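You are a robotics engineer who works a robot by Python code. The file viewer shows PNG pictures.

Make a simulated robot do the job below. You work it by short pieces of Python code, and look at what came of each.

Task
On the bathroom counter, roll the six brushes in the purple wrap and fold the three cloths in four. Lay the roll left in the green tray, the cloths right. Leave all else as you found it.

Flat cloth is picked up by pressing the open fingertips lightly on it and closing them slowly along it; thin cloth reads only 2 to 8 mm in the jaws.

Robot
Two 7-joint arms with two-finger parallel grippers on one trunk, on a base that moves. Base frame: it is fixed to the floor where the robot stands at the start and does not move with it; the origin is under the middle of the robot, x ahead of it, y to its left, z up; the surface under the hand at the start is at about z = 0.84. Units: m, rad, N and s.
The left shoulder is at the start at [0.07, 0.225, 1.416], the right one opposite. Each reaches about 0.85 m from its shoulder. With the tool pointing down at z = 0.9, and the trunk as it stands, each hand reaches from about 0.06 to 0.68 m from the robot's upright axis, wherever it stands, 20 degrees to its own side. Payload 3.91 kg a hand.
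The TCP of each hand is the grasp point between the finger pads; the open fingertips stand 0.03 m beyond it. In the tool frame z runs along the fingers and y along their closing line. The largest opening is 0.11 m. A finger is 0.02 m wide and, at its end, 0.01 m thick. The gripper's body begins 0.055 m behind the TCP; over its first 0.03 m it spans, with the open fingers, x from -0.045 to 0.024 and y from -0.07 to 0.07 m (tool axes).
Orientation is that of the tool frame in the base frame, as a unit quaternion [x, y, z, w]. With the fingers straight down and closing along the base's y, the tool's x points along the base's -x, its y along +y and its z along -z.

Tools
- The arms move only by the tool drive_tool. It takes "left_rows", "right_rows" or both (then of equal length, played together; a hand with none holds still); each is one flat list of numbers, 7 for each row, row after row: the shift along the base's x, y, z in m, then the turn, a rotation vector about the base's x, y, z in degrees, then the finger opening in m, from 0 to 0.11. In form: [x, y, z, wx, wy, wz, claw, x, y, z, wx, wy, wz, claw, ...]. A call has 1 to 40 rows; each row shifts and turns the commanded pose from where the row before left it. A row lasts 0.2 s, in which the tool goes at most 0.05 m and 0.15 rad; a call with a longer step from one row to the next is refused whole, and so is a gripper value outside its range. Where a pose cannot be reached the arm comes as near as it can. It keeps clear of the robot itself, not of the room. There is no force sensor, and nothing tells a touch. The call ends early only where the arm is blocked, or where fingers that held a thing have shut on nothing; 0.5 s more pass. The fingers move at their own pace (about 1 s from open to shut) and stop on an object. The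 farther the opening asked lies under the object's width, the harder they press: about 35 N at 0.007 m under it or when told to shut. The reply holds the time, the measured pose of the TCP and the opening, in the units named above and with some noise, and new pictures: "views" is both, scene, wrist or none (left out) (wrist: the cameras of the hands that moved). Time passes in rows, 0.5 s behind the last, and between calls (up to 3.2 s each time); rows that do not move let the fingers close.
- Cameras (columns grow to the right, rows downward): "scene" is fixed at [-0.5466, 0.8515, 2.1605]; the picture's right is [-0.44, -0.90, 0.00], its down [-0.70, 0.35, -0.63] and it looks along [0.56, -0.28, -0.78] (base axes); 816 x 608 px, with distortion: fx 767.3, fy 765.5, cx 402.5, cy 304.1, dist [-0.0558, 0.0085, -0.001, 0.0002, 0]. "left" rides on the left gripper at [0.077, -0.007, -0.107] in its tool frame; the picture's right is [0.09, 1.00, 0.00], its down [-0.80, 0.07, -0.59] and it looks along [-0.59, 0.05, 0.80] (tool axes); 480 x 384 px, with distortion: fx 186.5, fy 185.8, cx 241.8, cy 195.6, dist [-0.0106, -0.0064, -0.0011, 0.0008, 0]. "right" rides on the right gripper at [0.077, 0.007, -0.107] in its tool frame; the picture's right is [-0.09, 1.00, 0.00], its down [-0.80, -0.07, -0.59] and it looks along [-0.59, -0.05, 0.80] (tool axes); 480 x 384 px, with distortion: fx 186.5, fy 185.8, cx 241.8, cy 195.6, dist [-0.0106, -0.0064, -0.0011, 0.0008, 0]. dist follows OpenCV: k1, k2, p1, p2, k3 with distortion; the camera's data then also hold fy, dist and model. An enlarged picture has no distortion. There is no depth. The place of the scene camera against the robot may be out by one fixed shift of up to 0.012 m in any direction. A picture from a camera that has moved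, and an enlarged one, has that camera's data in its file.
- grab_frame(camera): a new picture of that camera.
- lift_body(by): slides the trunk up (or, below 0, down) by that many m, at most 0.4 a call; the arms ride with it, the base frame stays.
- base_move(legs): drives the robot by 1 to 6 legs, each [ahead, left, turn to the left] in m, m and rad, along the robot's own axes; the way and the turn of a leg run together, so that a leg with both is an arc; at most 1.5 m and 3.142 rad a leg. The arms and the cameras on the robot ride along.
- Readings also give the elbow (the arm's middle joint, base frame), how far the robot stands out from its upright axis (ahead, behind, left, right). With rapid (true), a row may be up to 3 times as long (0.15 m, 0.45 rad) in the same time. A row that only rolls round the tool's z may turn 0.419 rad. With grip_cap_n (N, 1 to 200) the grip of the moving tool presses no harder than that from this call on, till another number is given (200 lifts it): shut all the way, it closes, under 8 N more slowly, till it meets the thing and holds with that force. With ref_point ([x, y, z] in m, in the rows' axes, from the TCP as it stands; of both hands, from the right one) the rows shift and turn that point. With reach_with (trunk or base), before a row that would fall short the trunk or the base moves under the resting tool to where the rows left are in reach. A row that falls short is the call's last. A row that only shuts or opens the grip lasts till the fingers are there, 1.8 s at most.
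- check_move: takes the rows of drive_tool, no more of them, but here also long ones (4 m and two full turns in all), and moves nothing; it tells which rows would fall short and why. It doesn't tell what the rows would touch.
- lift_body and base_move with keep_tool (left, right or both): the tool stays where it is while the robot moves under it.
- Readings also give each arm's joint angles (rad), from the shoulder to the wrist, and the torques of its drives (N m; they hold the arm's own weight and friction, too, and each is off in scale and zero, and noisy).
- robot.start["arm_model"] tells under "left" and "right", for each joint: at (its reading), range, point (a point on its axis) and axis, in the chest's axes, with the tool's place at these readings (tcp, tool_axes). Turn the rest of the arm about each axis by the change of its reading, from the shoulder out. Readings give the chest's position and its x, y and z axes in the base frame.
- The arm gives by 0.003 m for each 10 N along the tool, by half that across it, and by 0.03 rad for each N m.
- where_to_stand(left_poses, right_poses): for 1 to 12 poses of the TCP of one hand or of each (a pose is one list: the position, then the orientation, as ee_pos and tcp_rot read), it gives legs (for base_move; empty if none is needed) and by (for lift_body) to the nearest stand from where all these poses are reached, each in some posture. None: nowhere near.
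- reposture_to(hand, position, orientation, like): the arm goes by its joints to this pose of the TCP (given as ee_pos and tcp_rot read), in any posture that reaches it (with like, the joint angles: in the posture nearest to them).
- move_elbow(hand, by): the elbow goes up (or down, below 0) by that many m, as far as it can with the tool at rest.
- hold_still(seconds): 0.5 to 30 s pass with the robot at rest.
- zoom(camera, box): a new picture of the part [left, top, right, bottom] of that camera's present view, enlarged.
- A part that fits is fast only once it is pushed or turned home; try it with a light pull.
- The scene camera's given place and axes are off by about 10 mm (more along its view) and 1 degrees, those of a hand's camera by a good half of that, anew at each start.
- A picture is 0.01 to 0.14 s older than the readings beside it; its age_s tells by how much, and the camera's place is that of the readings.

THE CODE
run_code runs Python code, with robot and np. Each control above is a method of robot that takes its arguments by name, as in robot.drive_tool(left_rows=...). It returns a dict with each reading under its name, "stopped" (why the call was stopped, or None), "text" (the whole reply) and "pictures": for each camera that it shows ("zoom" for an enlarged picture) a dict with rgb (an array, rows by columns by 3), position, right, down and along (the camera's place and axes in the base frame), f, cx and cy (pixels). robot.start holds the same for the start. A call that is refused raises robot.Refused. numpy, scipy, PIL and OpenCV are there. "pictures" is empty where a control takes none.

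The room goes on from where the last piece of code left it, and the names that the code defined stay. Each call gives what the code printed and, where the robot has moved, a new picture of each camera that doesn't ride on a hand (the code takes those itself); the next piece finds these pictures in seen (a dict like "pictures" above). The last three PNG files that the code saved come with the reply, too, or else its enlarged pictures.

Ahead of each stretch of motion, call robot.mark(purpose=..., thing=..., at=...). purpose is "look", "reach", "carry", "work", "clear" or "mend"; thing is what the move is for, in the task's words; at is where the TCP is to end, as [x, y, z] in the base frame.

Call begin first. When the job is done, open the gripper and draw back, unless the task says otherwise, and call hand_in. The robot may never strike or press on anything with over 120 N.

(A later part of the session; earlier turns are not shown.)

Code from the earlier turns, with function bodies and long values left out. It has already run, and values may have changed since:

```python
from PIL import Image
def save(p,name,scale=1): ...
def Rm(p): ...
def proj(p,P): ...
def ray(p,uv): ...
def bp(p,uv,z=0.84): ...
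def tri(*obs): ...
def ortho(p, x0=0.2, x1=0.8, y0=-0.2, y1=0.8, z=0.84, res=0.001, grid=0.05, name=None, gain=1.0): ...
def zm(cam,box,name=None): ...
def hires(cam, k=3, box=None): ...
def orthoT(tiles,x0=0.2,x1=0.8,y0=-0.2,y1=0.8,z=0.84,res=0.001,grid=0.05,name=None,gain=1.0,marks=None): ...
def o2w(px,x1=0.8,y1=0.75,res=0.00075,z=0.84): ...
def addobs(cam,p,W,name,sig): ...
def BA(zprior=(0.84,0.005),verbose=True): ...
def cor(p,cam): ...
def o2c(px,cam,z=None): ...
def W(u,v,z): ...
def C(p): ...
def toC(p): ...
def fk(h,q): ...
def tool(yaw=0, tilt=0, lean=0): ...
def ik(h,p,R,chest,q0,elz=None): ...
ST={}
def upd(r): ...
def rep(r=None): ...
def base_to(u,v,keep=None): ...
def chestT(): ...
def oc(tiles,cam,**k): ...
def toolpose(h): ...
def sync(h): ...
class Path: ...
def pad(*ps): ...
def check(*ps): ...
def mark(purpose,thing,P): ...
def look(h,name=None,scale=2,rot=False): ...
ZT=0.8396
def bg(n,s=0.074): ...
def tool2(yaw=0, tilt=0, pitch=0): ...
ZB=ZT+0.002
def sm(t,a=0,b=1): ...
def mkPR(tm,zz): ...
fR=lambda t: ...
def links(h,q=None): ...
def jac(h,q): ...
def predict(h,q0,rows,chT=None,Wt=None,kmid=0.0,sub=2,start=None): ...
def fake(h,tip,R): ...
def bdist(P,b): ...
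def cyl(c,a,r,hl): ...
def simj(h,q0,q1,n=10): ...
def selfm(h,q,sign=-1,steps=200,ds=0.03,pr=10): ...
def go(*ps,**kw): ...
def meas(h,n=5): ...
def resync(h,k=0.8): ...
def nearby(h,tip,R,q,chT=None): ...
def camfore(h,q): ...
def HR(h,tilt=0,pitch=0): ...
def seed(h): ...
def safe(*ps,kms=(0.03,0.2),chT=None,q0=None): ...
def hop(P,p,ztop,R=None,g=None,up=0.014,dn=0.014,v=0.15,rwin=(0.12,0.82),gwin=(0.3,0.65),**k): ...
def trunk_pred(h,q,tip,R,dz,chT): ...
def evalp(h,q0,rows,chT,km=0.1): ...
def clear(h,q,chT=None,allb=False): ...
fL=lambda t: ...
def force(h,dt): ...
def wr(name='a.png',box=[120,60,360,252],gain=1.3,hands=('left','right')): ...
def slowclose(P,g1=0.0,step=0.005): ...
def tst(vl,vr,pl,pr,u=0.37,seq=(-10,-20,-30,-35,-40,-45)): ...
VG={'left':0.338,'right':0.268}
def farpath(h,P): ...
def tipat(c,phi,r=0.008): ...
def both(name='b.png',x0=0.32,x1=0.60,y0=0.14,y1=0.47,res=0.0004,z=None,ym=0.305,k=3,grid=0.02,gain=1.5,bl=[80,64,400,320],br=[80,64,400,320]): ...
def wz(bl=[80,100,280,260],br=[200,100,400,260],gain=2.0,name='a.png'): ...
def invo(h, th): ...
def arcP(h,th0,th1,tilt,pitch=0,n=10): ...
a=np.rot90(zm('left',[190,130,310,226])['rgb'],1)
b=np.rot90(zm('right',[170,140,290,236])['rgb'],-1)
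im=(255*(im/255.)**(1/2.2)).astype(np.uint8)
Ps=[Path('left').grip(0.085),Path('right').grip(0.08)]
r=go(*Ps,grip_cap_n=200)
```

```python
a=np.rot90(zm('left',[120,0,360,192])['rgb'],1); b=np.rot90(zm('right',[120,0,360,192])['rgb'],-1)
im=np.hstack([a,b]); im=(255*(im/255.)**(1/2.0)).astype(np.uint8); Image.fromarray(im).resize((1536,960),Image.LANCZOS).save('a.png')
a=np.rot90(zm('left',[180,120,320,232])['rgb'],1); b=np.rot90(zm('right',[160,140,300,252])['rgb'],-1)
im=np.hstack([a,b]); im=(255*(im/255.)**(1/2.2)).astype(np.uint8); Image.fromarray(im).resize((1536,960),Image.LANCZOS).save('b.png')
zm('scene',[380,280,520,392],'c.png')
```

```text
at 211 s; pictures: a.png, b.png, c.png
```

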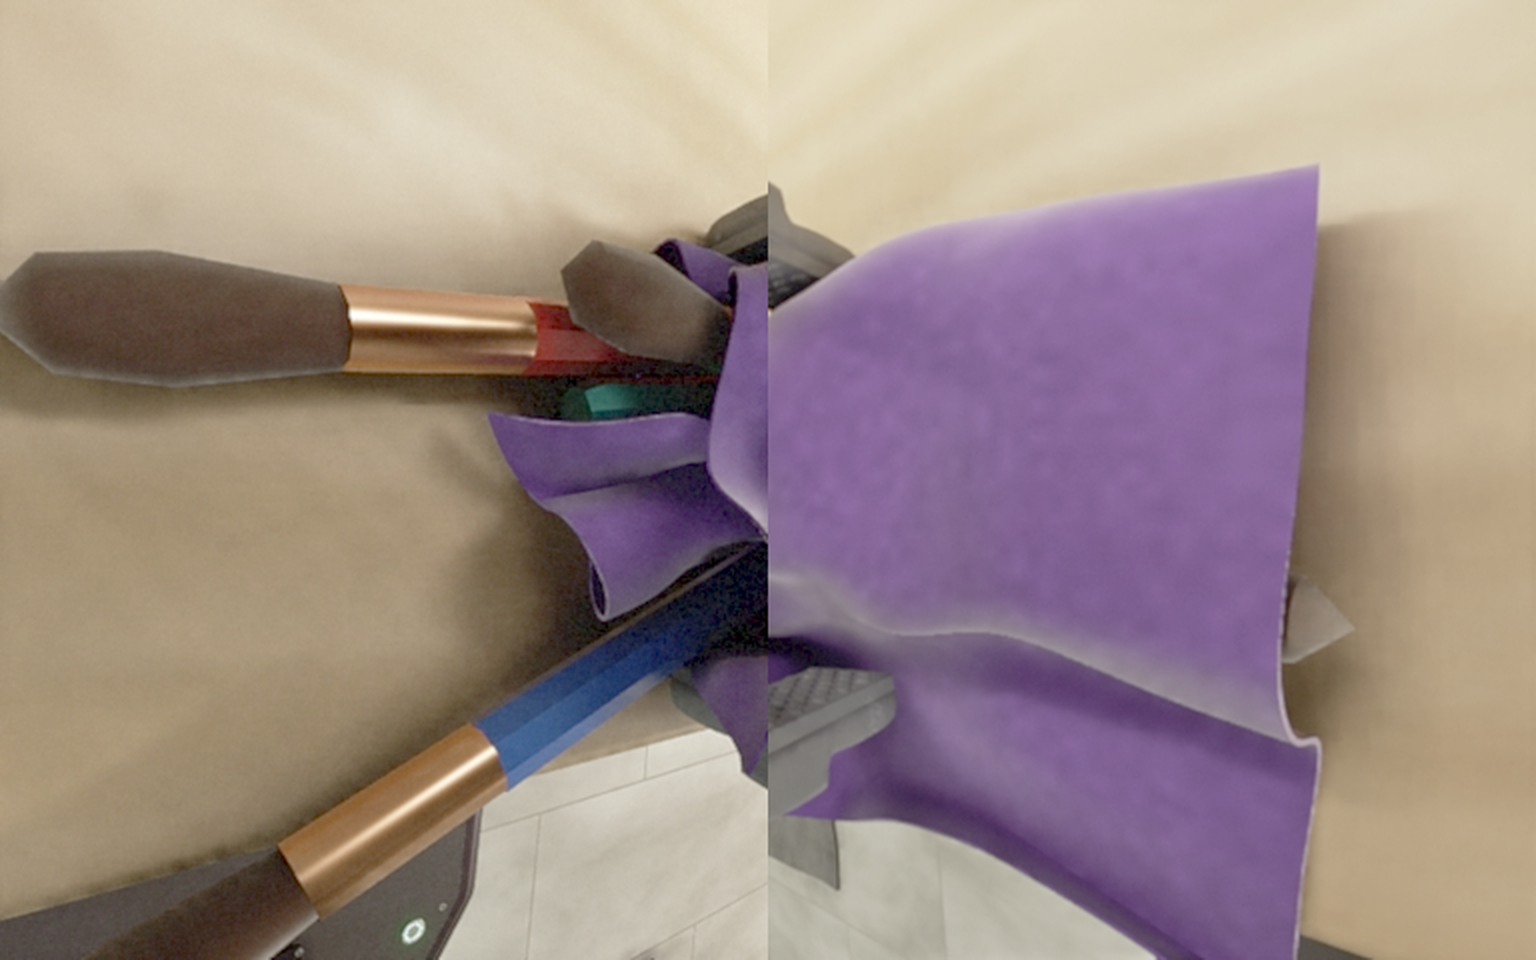

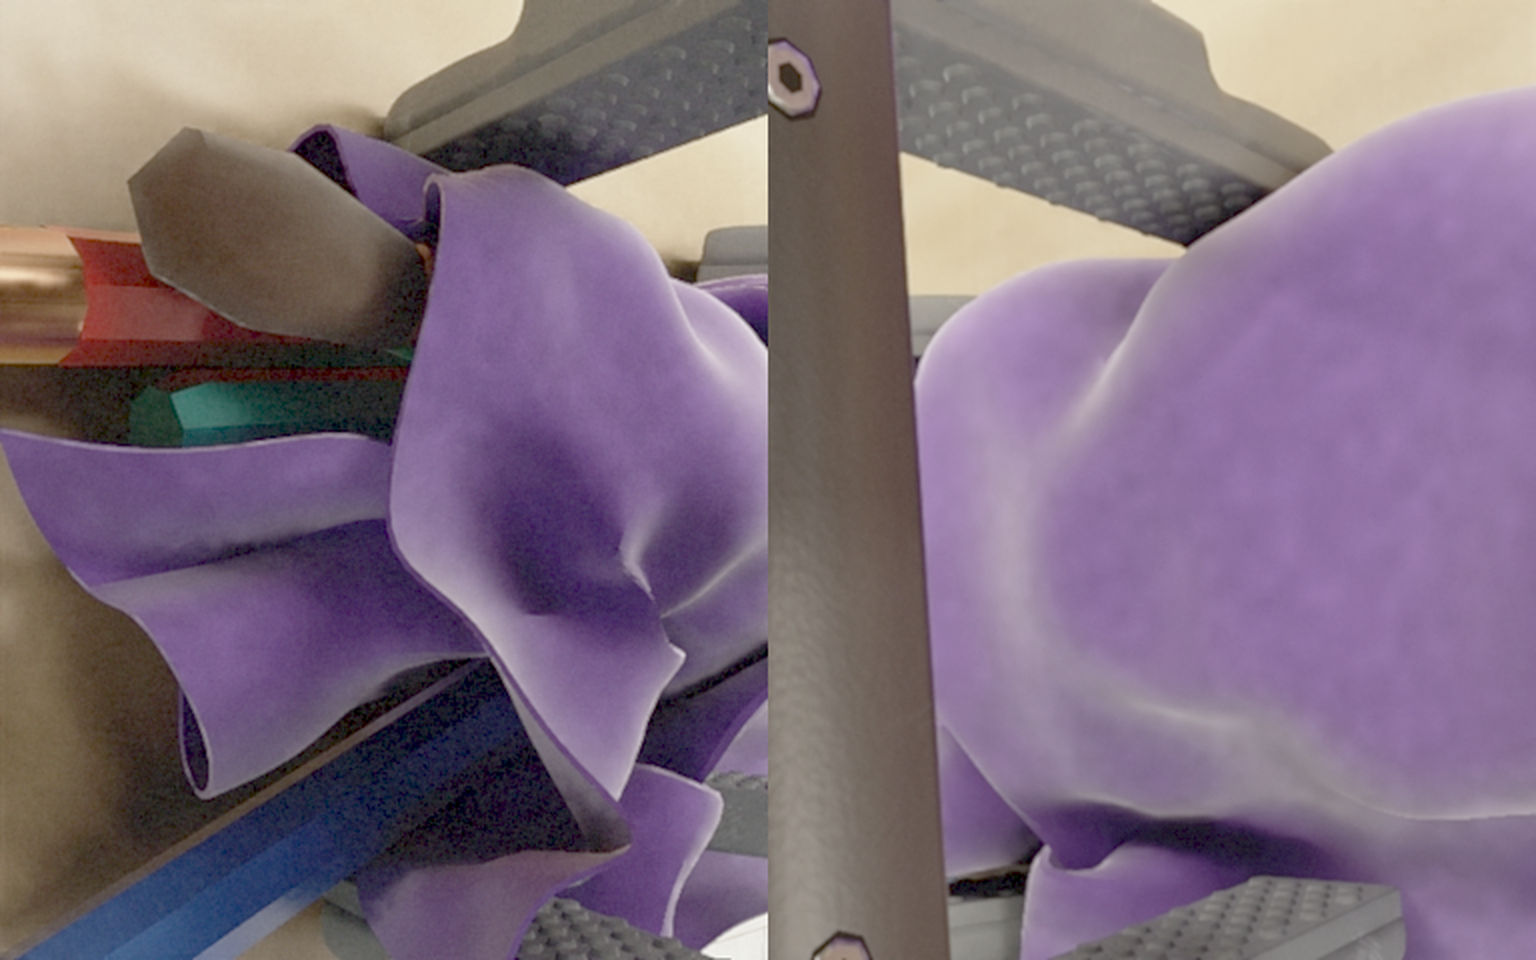

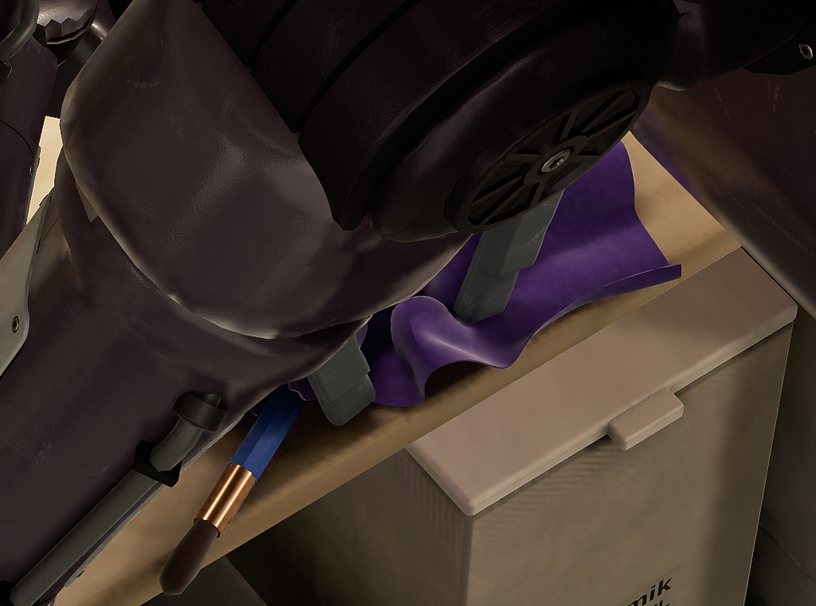

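```python
Ps=[]
for h,dv in (('left',0.035),('right',-0.03)):
    P=Path(h); p0=P.p.copy(); P.bez([p0+[0,0,0.04],p0+[0,dv*0.3,0.07],p0+[-0.005,dv,0.085]],HR(h,6,4),0.095,n=8,v=0.12,rwin=(0.4,1),gwin=(0,0.3)); Ps.append(P)
safe(*Ps,kms=(0.1,))
mark('mend','purple wrap',Ps[0]); r=go(*Ps)
wr(box=[60,0,420,288],gain=1.7)
both('b.png',x0=0.28,x1=0.47,y0=0.14,y1=0.49,res=0.0003,z=ZB+0.010,bl=[80,0,400,256],br=[80,0,400,256],gain=1.8)
```

```text
left 8 rows err 0.000 shel 0.044(j5,r5) cam 0.081 j6 -0.88..-0.75 |j5| 1.42 end [ 0.56  0.63 -1.1   1.87 -1.42 -0.85  0.93]
right 8 rows err 0.000 shel 0.033(j5,r5) cam 0.081 j6 -0.84..-0.61 |j5| 1.41 end [ 0.78  0.48 -1.35  1.77 -1.39 -0.78  1.09]
["left joints allow a turn about the tool's z of: [4.189, -2.094]", "right joints allow a turn about the tool's z of: [1.92, -4.712]"]
left tip [0.3717 0.3733 0.9297] err mm [-0.2  0.2 -0.8] deg [0.1 0.2 0.1] g 0.0953 el [0.22 0.66 1.2 ] q [ 0.5   0.6  -1.03  1.87 -1.46 -0.89  0.93]
right tip [0.3779 0.2381 0.9297] err mm [ 0.9  0.1 -0.8] deg [ 0.  -0.1  0. ] g 0.0946 el [ 0.27 -0.07  1.22] q [ 0.7   0.48 -1.26  1.78 -1.42 -0.83  1.06]
rows 8 chest z 1.4208 clock 213.3 wall 14s 14:02
left clear 0.050 ('j5', 'shelf')
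right clear 0.043 ('j5', 'shelf')
at 213 s; pictures: scene, a.png, b.png
```

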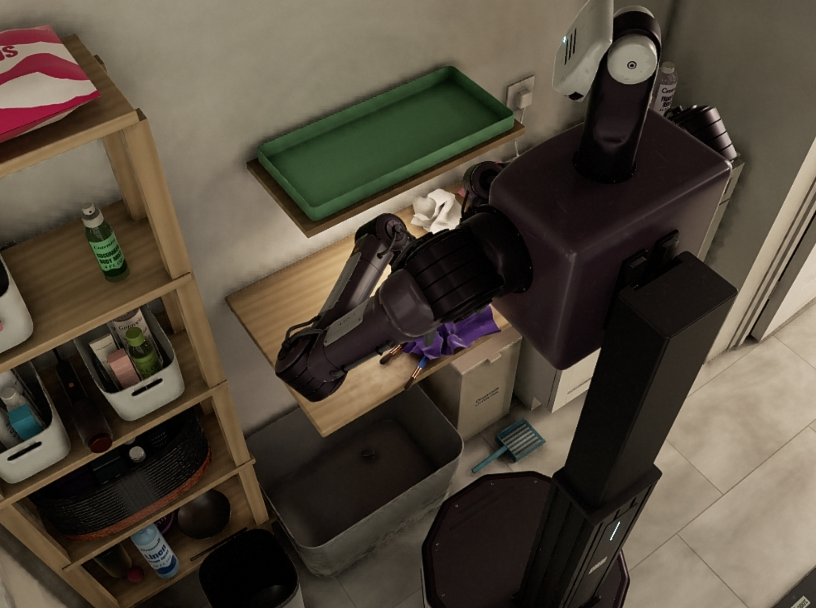

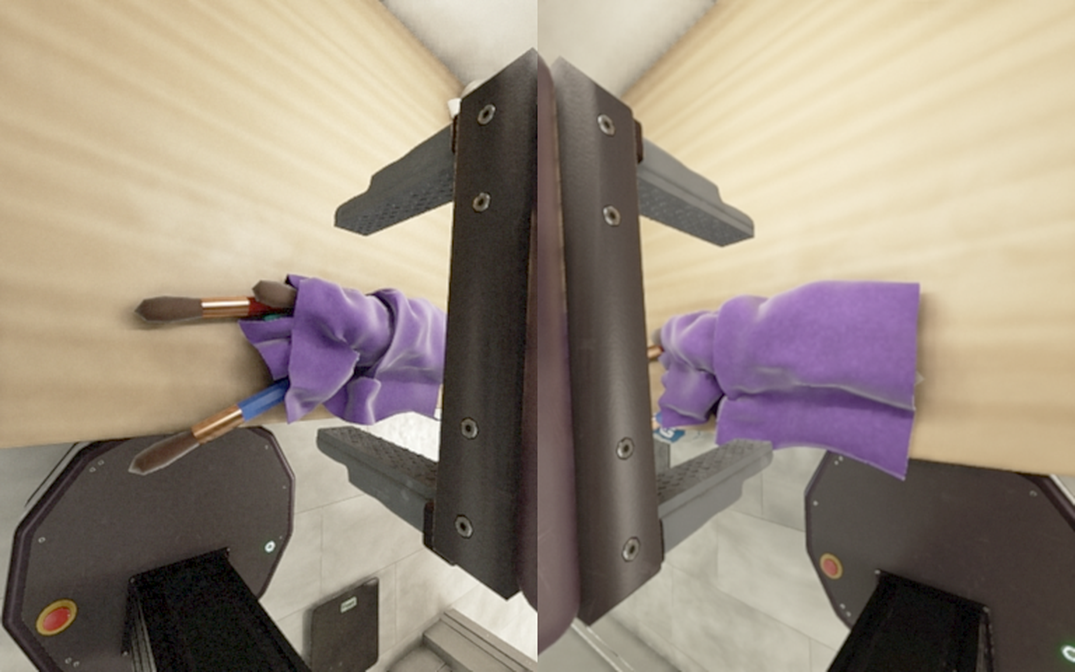

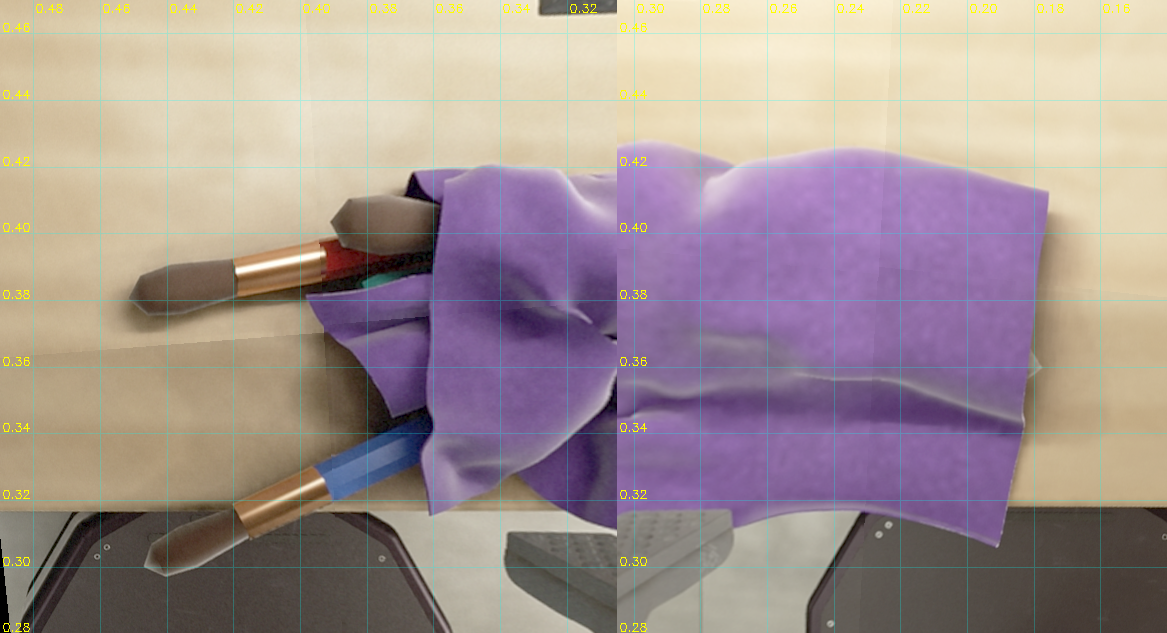

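```python
P=Path('left'); Rb=tool2(-66,0,0); e=np.array([0.329,0.386,0.872])
P.bez([P.p+[-0.02,0.008,-0.005],e+[0,0,0.025],e],Rb,0.030,n=7,v=0.15,gwin=(0,0.7))
safe(P); check(P)
mark('mend','blue brush',P); r=go(P)
oc(hires('left',3,[80,0,400,256]),'left',name='b.png',x0=0.28,x1=0.43,y0=0.33,y1=0.48,res=0.0002,z=ZT+0.0075,grid=0.01,gain=1.8)
zm('left',[120,60,360,252],'a.png')
```

```text
left 7 rows err 0.000 shel 0.051(j5,r1) cam 0.081 j6 -0.88..-0.85 |j5| 1.43 end [ 0.47  0.6  -1.15  1.75 -1.35 -0.88  1.27]
left 7 rows err 0.000 shel 0.052(j5,r1) cam 0.081 j6 -0.82..-0.79 |j5| 1.37 end [ 0.57  0.62 -1.28  1.76 -1.3  -0.82  1.32]
7 rows: every row is in reach
["left joints allow a turn about the tool's z of: [4.887, -1.745]"]
left tip [0.3285 0.3852 0.8707] err mm [-0.6 -0.8 -1.3] deg [ 0.1 -0.1  0.2] g 0.0297 el [0.24 0.66 1.21] q [ 0.57  0.61 -1.29  1.76 -1.3  -0.83  1.34]
rows 7 chest z 1.4202 clock 215.2 wall 5s 14:03
left clear 0.072 ('j5', 'shelf')
at 215 s; pictures: scene, b.png, a.png
```

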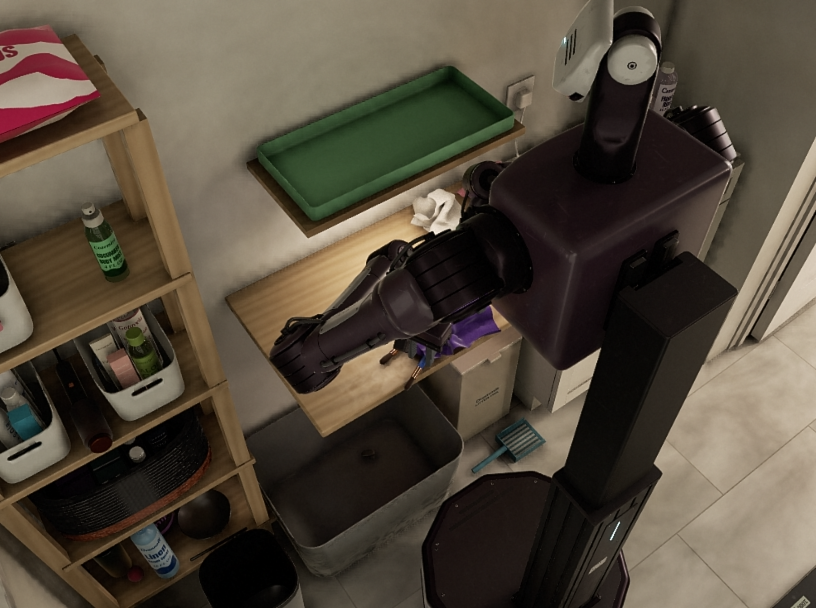

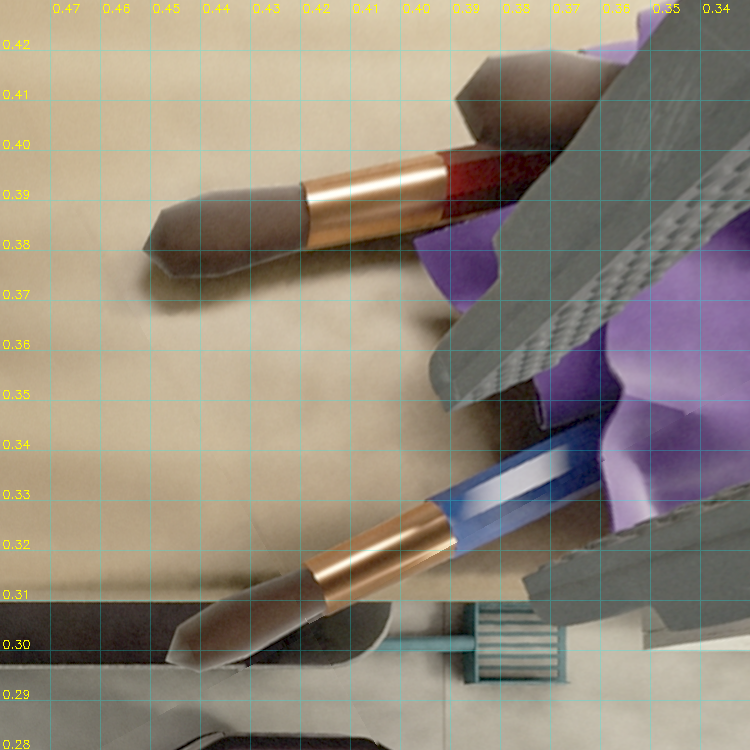

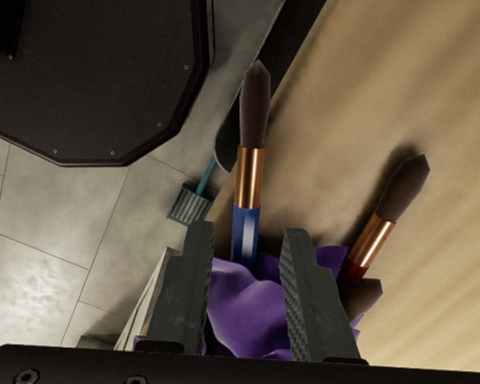

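```python
P=Path('left'); P.line([0.3272,0.3865,0.8418],g=0.028,n=3,v=0.1); P.grip(0.007)
mark('mend','blue brush',P); r=go(P,grip_cap_n=15)
ax=np.array([-np.sin(np.radians(23.5)),np.cos(np.radians(23.5)),0])
P=Path('left'); P.by(ax*0.035+[0,0,0.003],n=4,v=0.06); r=go(P,quiet=True); print(ST['left_grip_width'])
wr(box=[60,0,420,288],gain=1.7)
```

```text
["left joints allow a turn about the tool's z of: [4.887, -4.887]"]
left tip [0.3267 0.386  0.8412] err mm [-0.4 -0.5 -0.6] deg [0.  0.3 0.1] g 0.013 el [0.23 0.66 1.2 ] q [ 0.55  0.6  -1.32  1.68 -1.17 -0.83  1.22]
rows 4 chest z 1.4202 clock 218.0 wall 33s 14:04
left clear 0.088 ('body', 'counter')
["left joints allow a turn about the tool's z of: [4.712, -4.887]"]
0.013
at 220 s; pictures: scene, a.png
```

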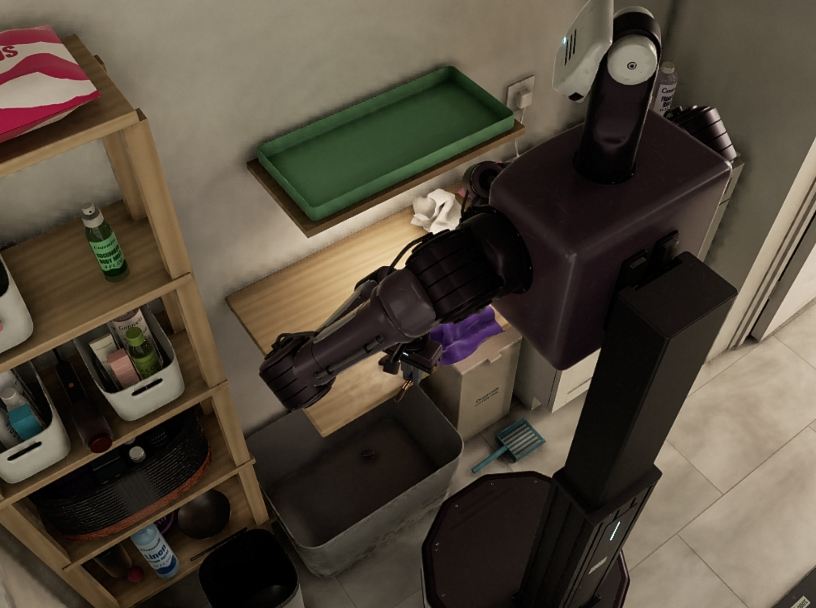

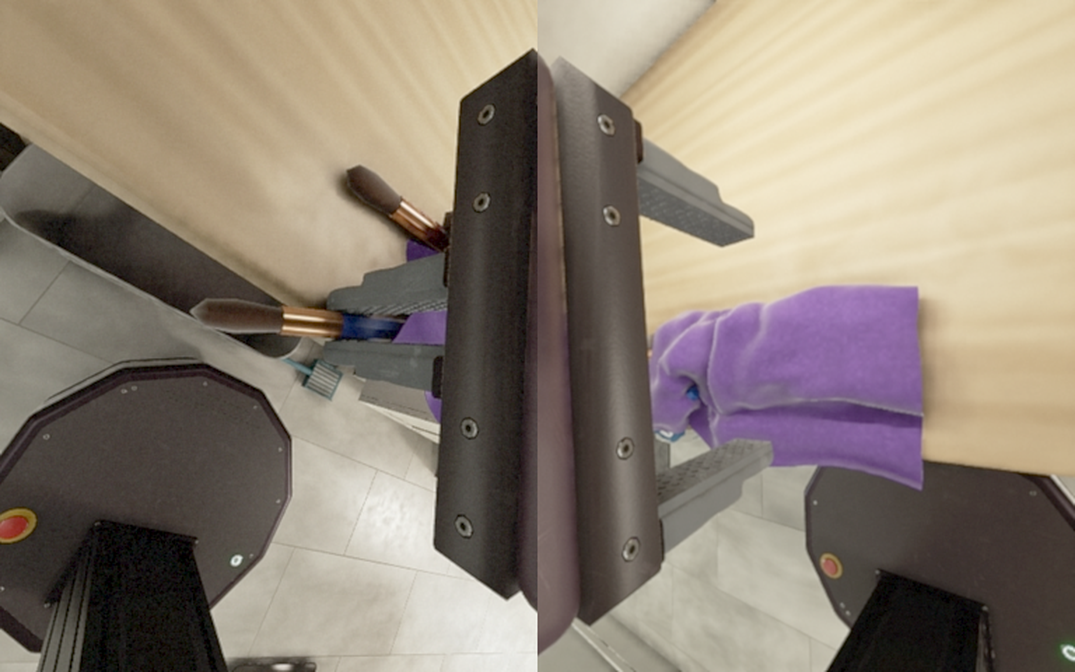

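```python
rep()
a=np.rot90(zm('left',[160,120,320,248])['rgb'],1); b=np.rot90(zm('right',[180,130,300,226])['rgb'],-1)
im=np.hstack([a,b]); im=(255*(im/255.)**(1/2.0)).astype(np.uint8); Image.fromarray(im).resize((1536,960),Image.LANCZOS).save('a.png')
oc(hires('right',3,[160,64,320,320]),'right',name='b.png',x0=0.28,x1=0.47,y0=0.14,y1=0.46,res=0.0003,z=ZB+0.012,grid=0.02,gain=1.8)
zm('scene',[370,290,520,410],'c.png')
```

```text
left p [0.3135 0.4182 0.8743] z [-0.001 -0.004 -1.   ] y [ 0.91  0.41 -0.  ] g 0.013 el [0.213 0.691 1.216] q [ 0.52  0.72 -1.32  1.78 -1.12 -0.81  1.18]
right p [0.3749 0.2361 0.9595] z [ 0.104  0.069 -0.992] y [-0.99 -0.   -0.1 ] g 0.0946 el [ 0.269 -0.065  1.215] q [ 0.7   0.48 -1.26  1.78 -1.42 -0.83  1.06]
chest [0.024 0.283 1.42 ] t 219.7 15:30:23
at 222 s; pictures: a.png, b.png, c.png
```

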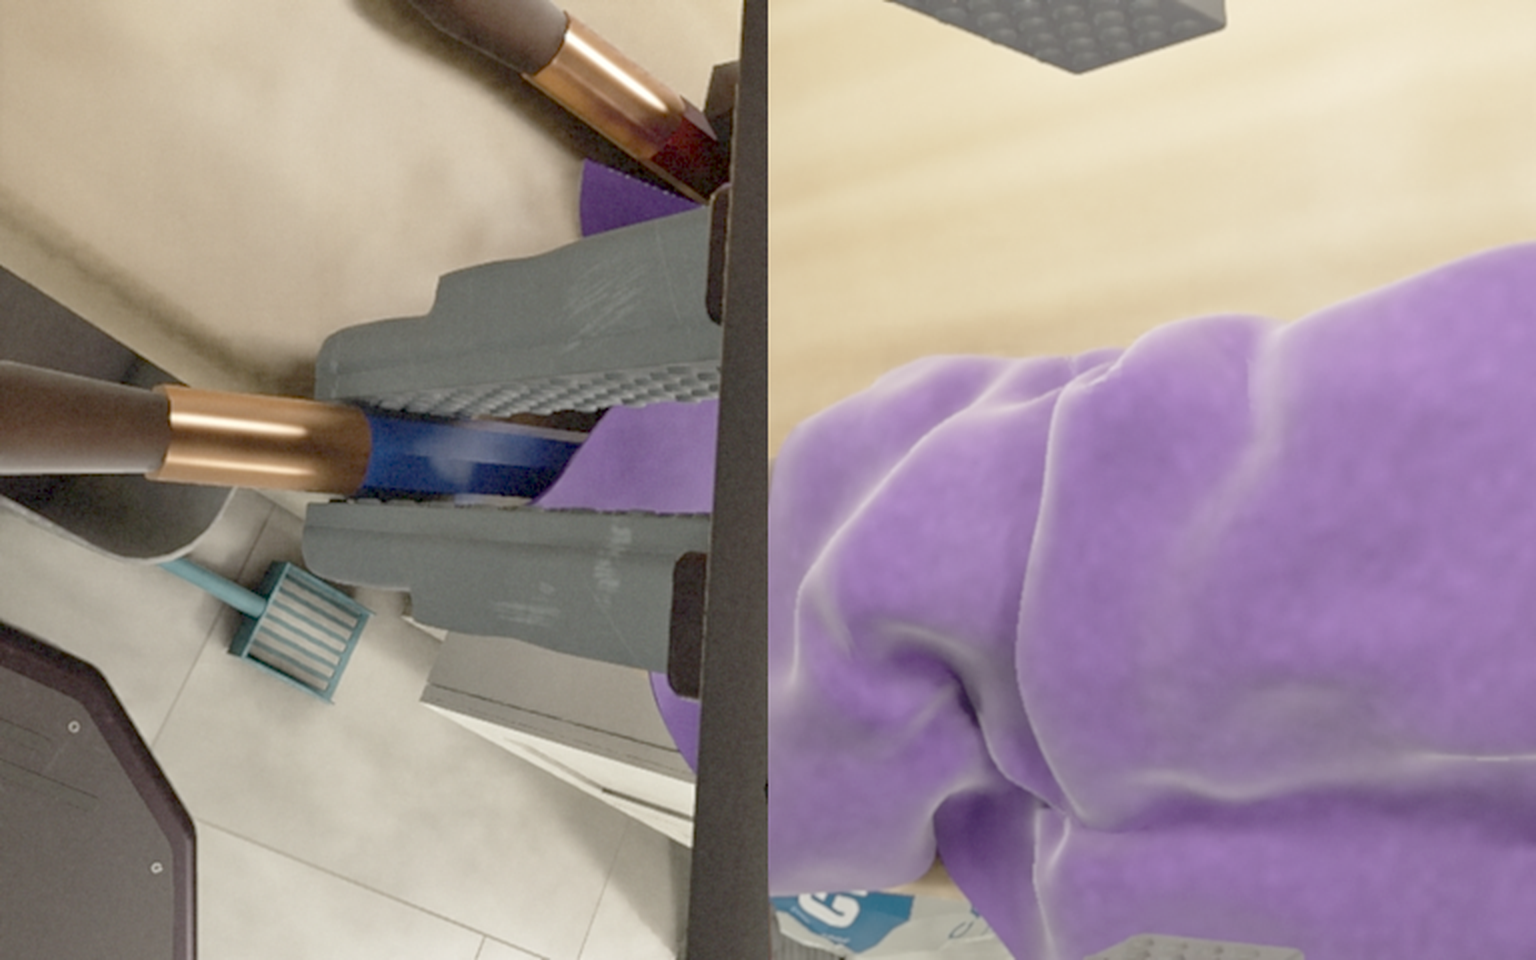

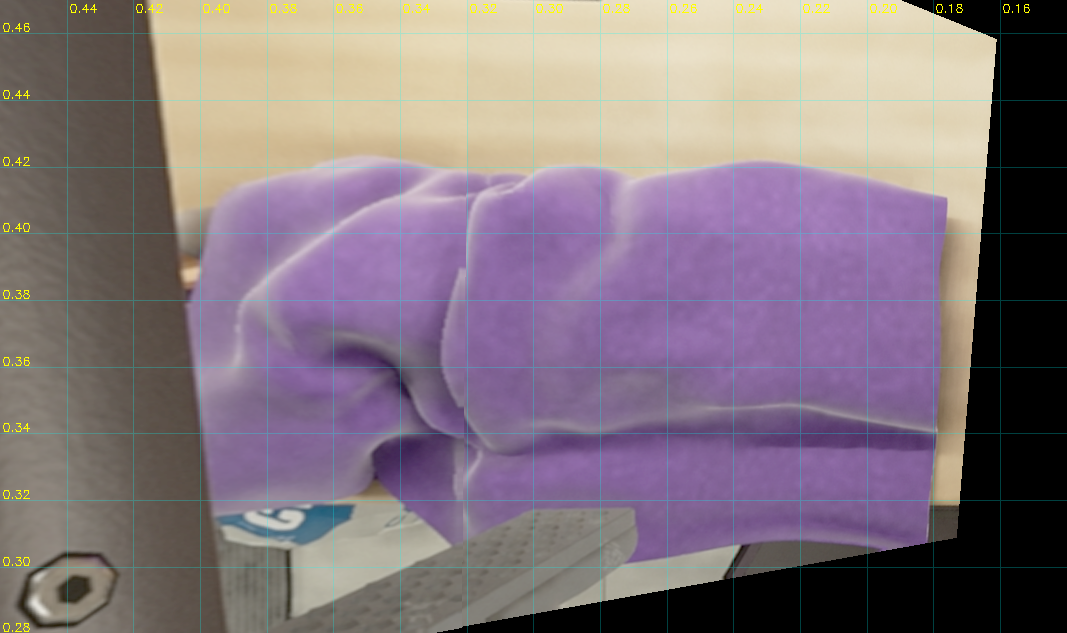

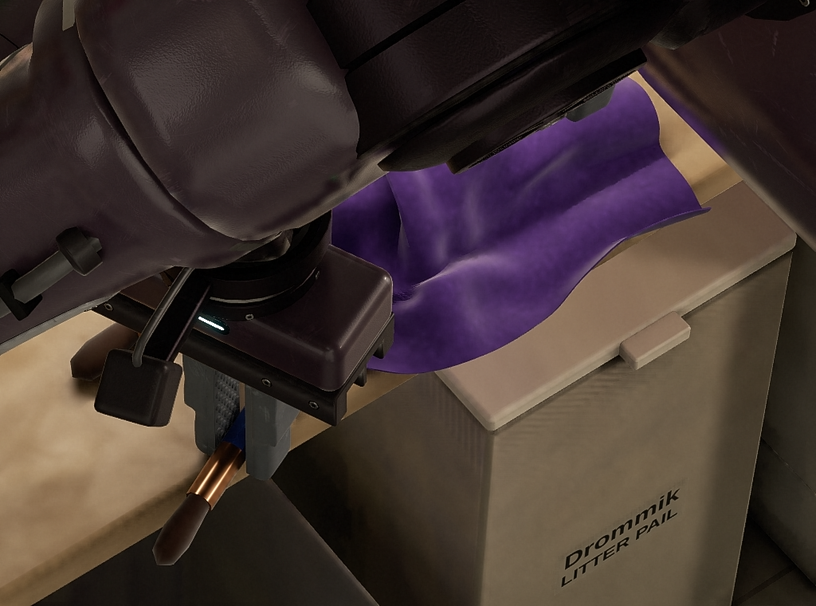

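```python
P=Path('left'); P.by([0.002,0.055,0.002],tool2(-72,0,0),n=6,v=0.06)
safe(P,kms=(0.1,)); mark('mend','blue brush',P); r=go(P)
a=np.rot90(zm('left',[120,80,360,272])['rgb'],1); b=np.rot90(zm('right',[160,100,320,228])['rgb'],-1)
im=np.hstack([a,b]); im=(255*(im/255.)**(1/2.0)).astype(np.uint8); Image.fromarray(im).resize((1152,720),Image.LANCZOS).save('a.png')
oc(hires('right',3,[160,64,320,320]),'right',name='b.png',x0=0.28,x1=0.47,y0=0.14,y1=0.50,res=0.0003,z=ZB+0.012,grid=0.02,gain=1.8)
zm('scene',[360,290,510,410],'c.png')
```

```text
left 6 rows err 0.000  cam 0.081 j6 -0.80..-0.73 |j5| 1.11 end [ 0.48  0.89 -1.28  1.82 -1.04 -0.73  0.94]
["left joints allow a turn about the tool's z of: [4.538, -5.061]"]
left tip [0.3149 0.4737 0.8464] err mm [-0.4  0.  -0.4] deg [ 0.2 -0.1  0. ] g 0.0128 el [0.2  0.73 1.25] q [ 0.52  0.89 -1.33  1.83 -1.03 -0.74  0.96]
rows 6 chest z 1.4202 clock 223.4 wall 33s 15:32
left clear 0.093 ('body', 'counter')
at 224 s; pictures: scene, a.png, b.png, c.png
```

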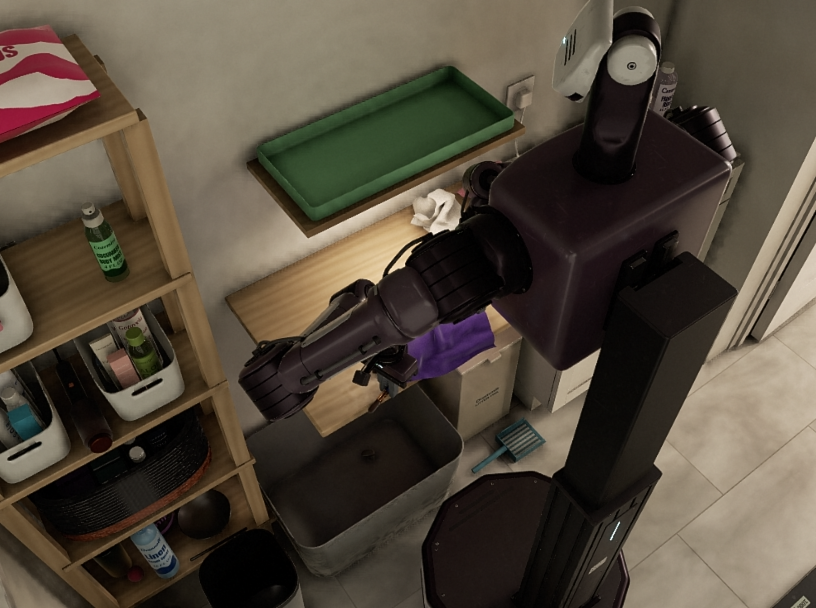

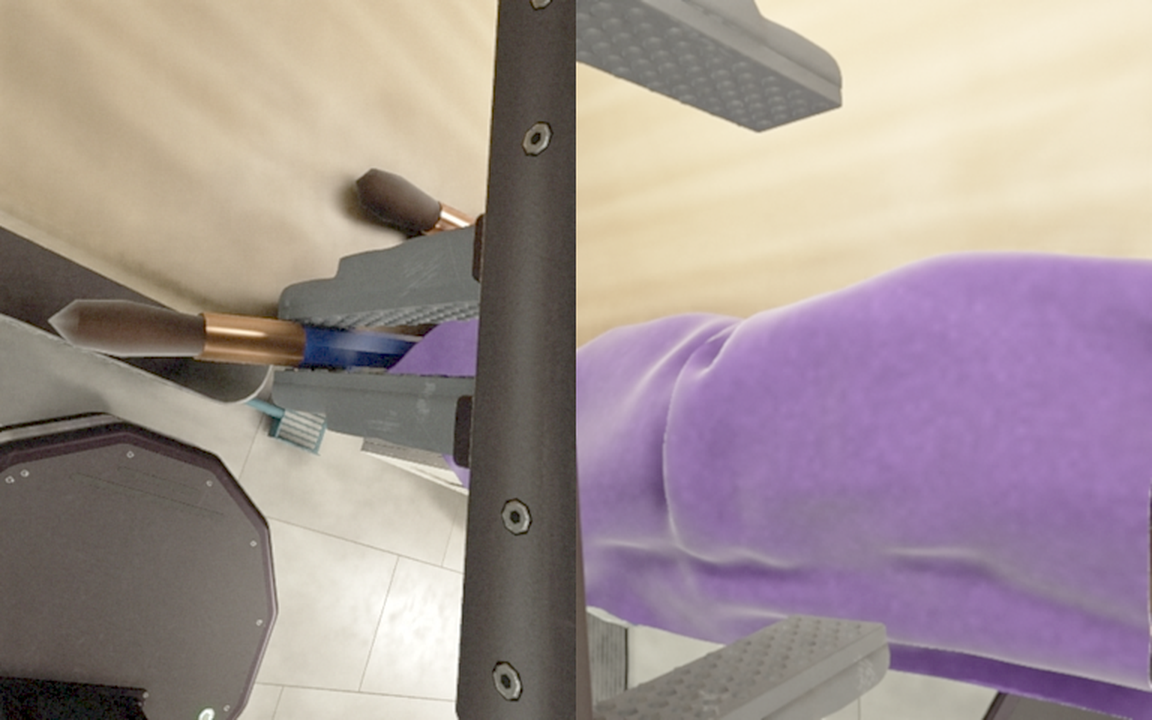

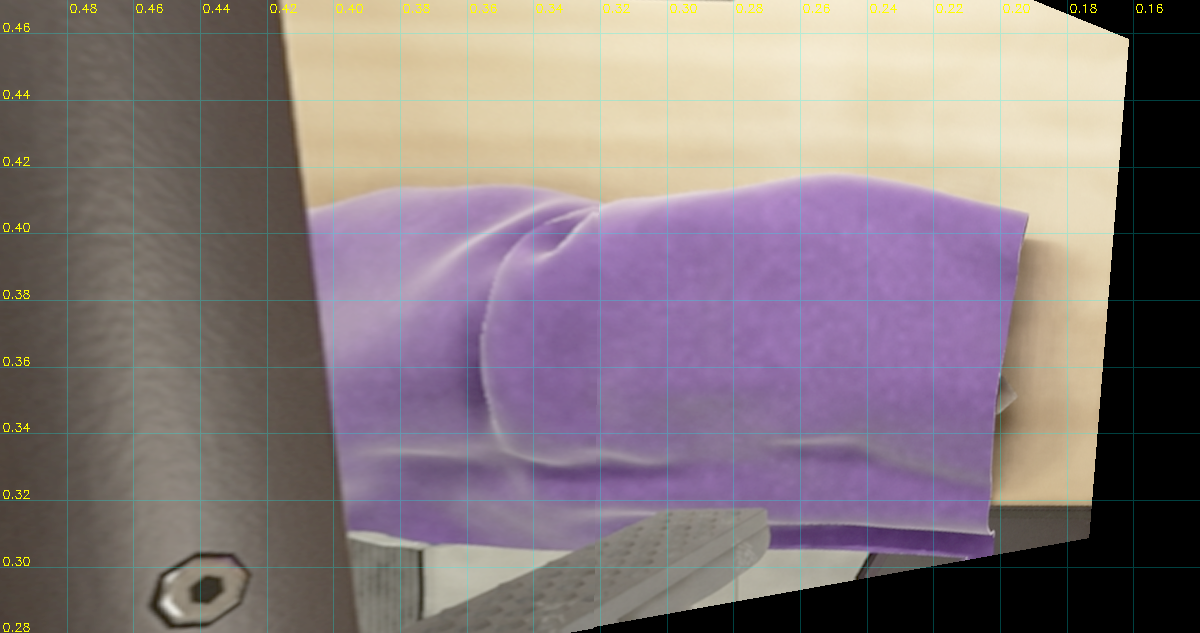

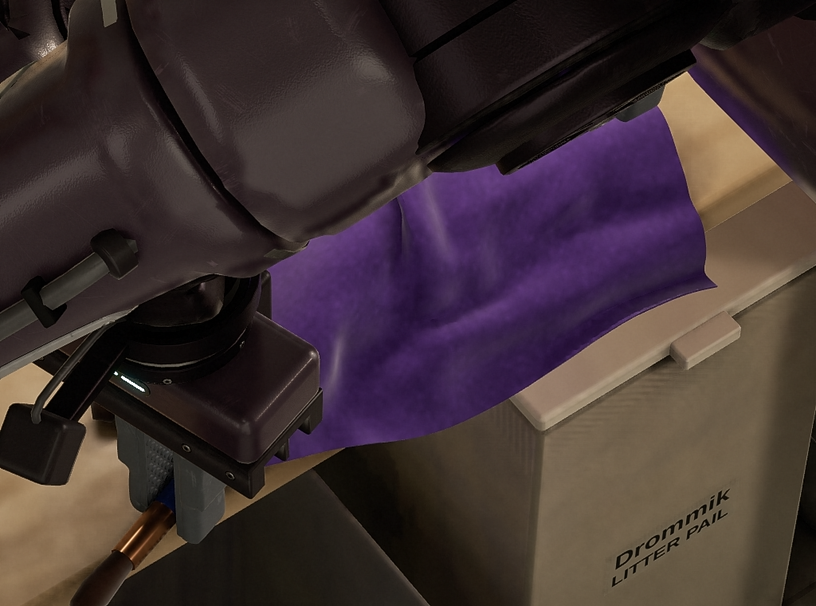

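```python
P=Path('right'); e=np.array([0.386,0.210,0.8425])
P.bez([P.p+[0.004,-0.02,-0.01],e+[0,0,0.05],e+[0,0,0.008]],HR('right',0,0),0.0,n=8,v=0.15,gwin=(0,0.55)); P.line(e,n=2)
safe(P,kms=(0.1,)); t0=np.array(ST['right_joint torques'])
mark('mend','purple wrap',P); r=go(P,grip_cap_n=200)
tl=np.array(ST['left_joint torques'])
P=Path('left'); P.by([0.0,0.035,0.001],n=5,v=0.05); mark('mend','blue brush',P); r=go(P)
print('left force',force('left',np.array(ST['left_joint torques'])-tl))
a=np.rot90(zm('left',[120,80,360,272])['rgb'],1); b=np.rot90(zm('right',[120,80,360,272])['rgb'],-1)
im=np.hstack([a,b]); im=(255*(im/255.)**(1/2.0)).astype(np.uint8); Image.fromarray(im).resize((1152,720),Image.LANCZOS).save('a.png')
zm('scene',[350,290,510,418],'c.png')
```

```text
right 10 rows err 0.000 shel 0.020(j5,r5) cam 0.081 j6 -0.81..-0.75 |j5| 1.42 end [ 0.68  0.42 -1.35  1.44 -1.21 -0.75  0.78]
["right joints allow a turn about the tool's z of: [5.061, -4.538]"]
right tip [0.3884 0.2119 0.853 ] err mm [ 2.   1.6 10.5] deg [ 0.6 -0.9 -0.2] g 0.0 el [ 0.28 -0.06  1.22] q [ 0.76  0.45 -1.44  1.49 -1.19 -0.69  0.85]
rows 10 chest z 1.4207 clock 226.2 wall 46s 15:33
right clear 0.031 ('j5', 'shelf')
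["left joints allow a turn about the tool's z of: [4.363, -5.061]"]
left tip [0.3144 0.5073 0.8473] err mm [-0.9 -1.3 -0.5] deg [ 0.  -0.2  0. ] g 0.0128 el [0.18 0.74 1.26] q [ 0.5   0.98 -1.32  1.84 -0.98 -0.68  0.89]
rows 5 chest z 1.4203 clock 227.9 wall 24s 15:34
left clear 0.095 ('body', 'counter')
left force [-1.7  2.5  1.2]
at 229 s; pictures: scene, a.png, c.png
```

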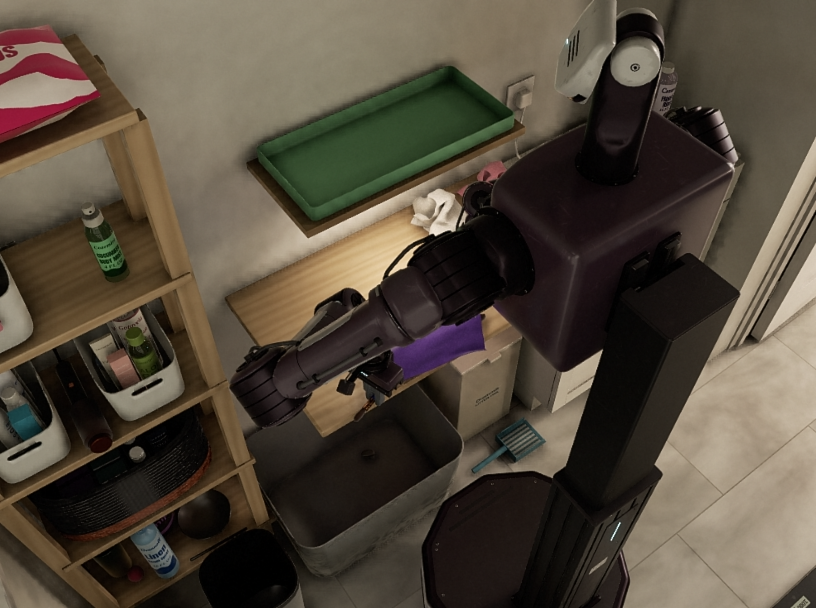

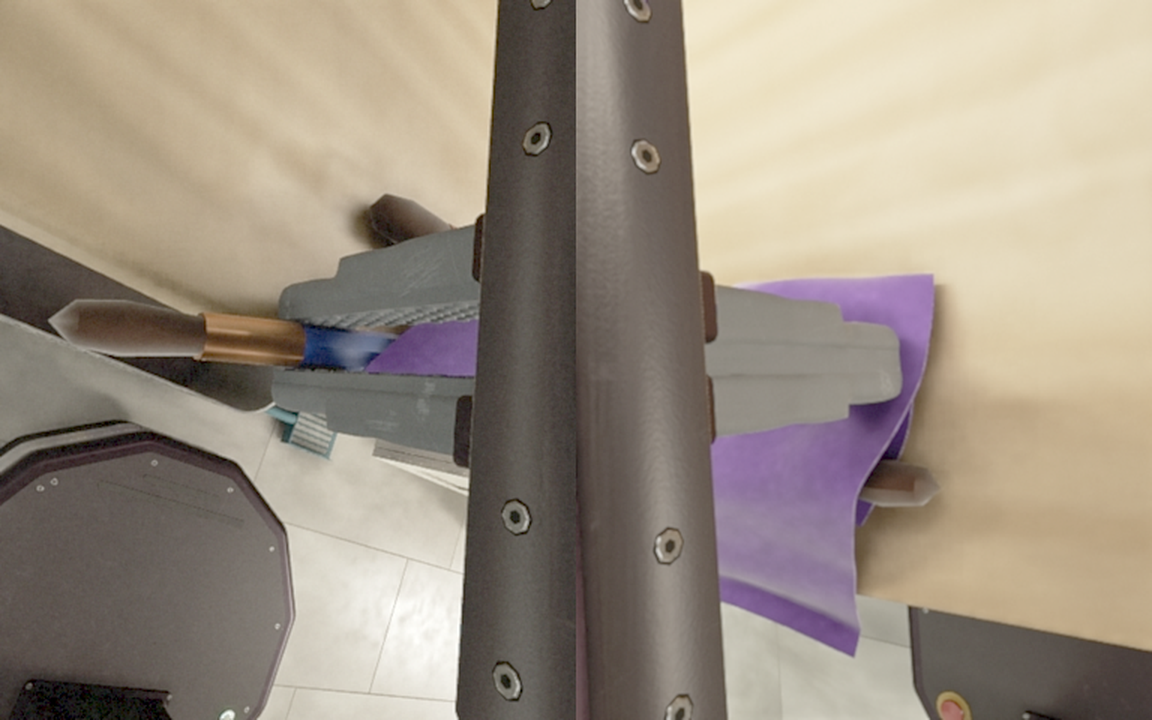

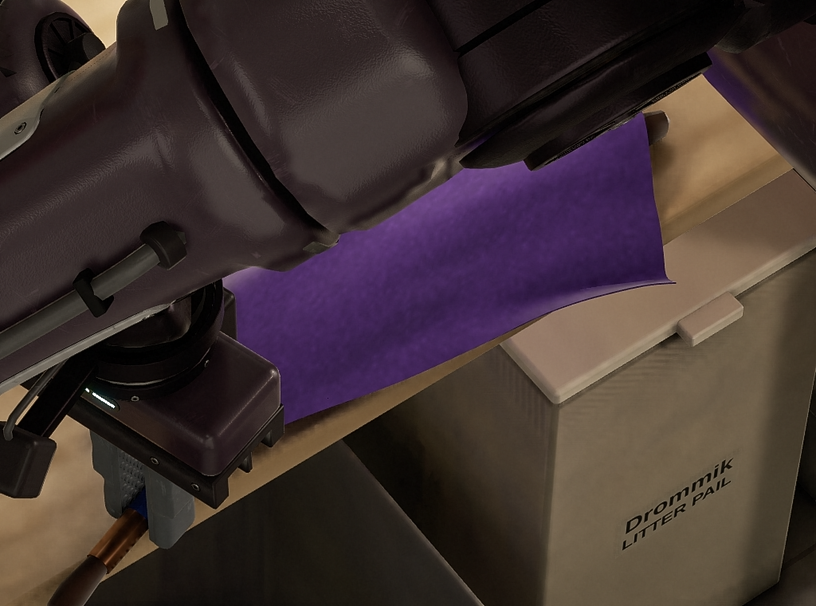

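```python
Pr=Path('right').by([0,0,0.006],n=1); P=Path('left'); P.by([0.004,0.028,0.0],n=4,v=0.05)
mark('mend','blue brush',P); r=go(P,Pr)
print('left force',force('left',np.array(ST['left_joint torques'])-tl))
a=np.rot90(zm('left',[120,80,360,272])['rgb'],1); b=np.rot90(zm('right',[120,80,360,272])['rgb'],-1)
im=np.hstack([a,b]); im=(255*(im/255.)**(1/2.0)).astype(np.uint8); Image.fromarray(im).resize((1152,720),Image.LANCZOS).save('a.png')
zm('scene',[340,295,500,423],'c.png')
```

```text
["left joints allow a turn about the tool's z of: [4.014, -2.269]", "right joints allow a turn about the tool's z of: [5.061, -4.538]"]
left tip [0.3193 0.5357 0.8477] err mm [-0.  -0.9 -0.1] deg [ 0.  -0.2  0. ] g 0.0125 el [0.18 0.76 1.28] q [ 0.5   1.05 -1.31  1.84 -0.94 -0.63  0.83]
right tip [0.3881 0.2127 0.8532] err mm [1.8 2.4 4.7] deg [ 0.4 -0.7 -0.1] g 0.0 el [ 0.28 -0.06  1.22] q [ 0.76  0.45 -1.44  1.5  -1.2  -0.69  0.86]
rows 5 chest z 1.4203 clock 230.9 wall 33s 15:35
left clear 0.094 ('body', 'counter')
right clear 0.030 ('j5', 'shelf')
left force [-2.4  2.8  3.2]
at 231 s; pictures: scene, a.png, c.png
```

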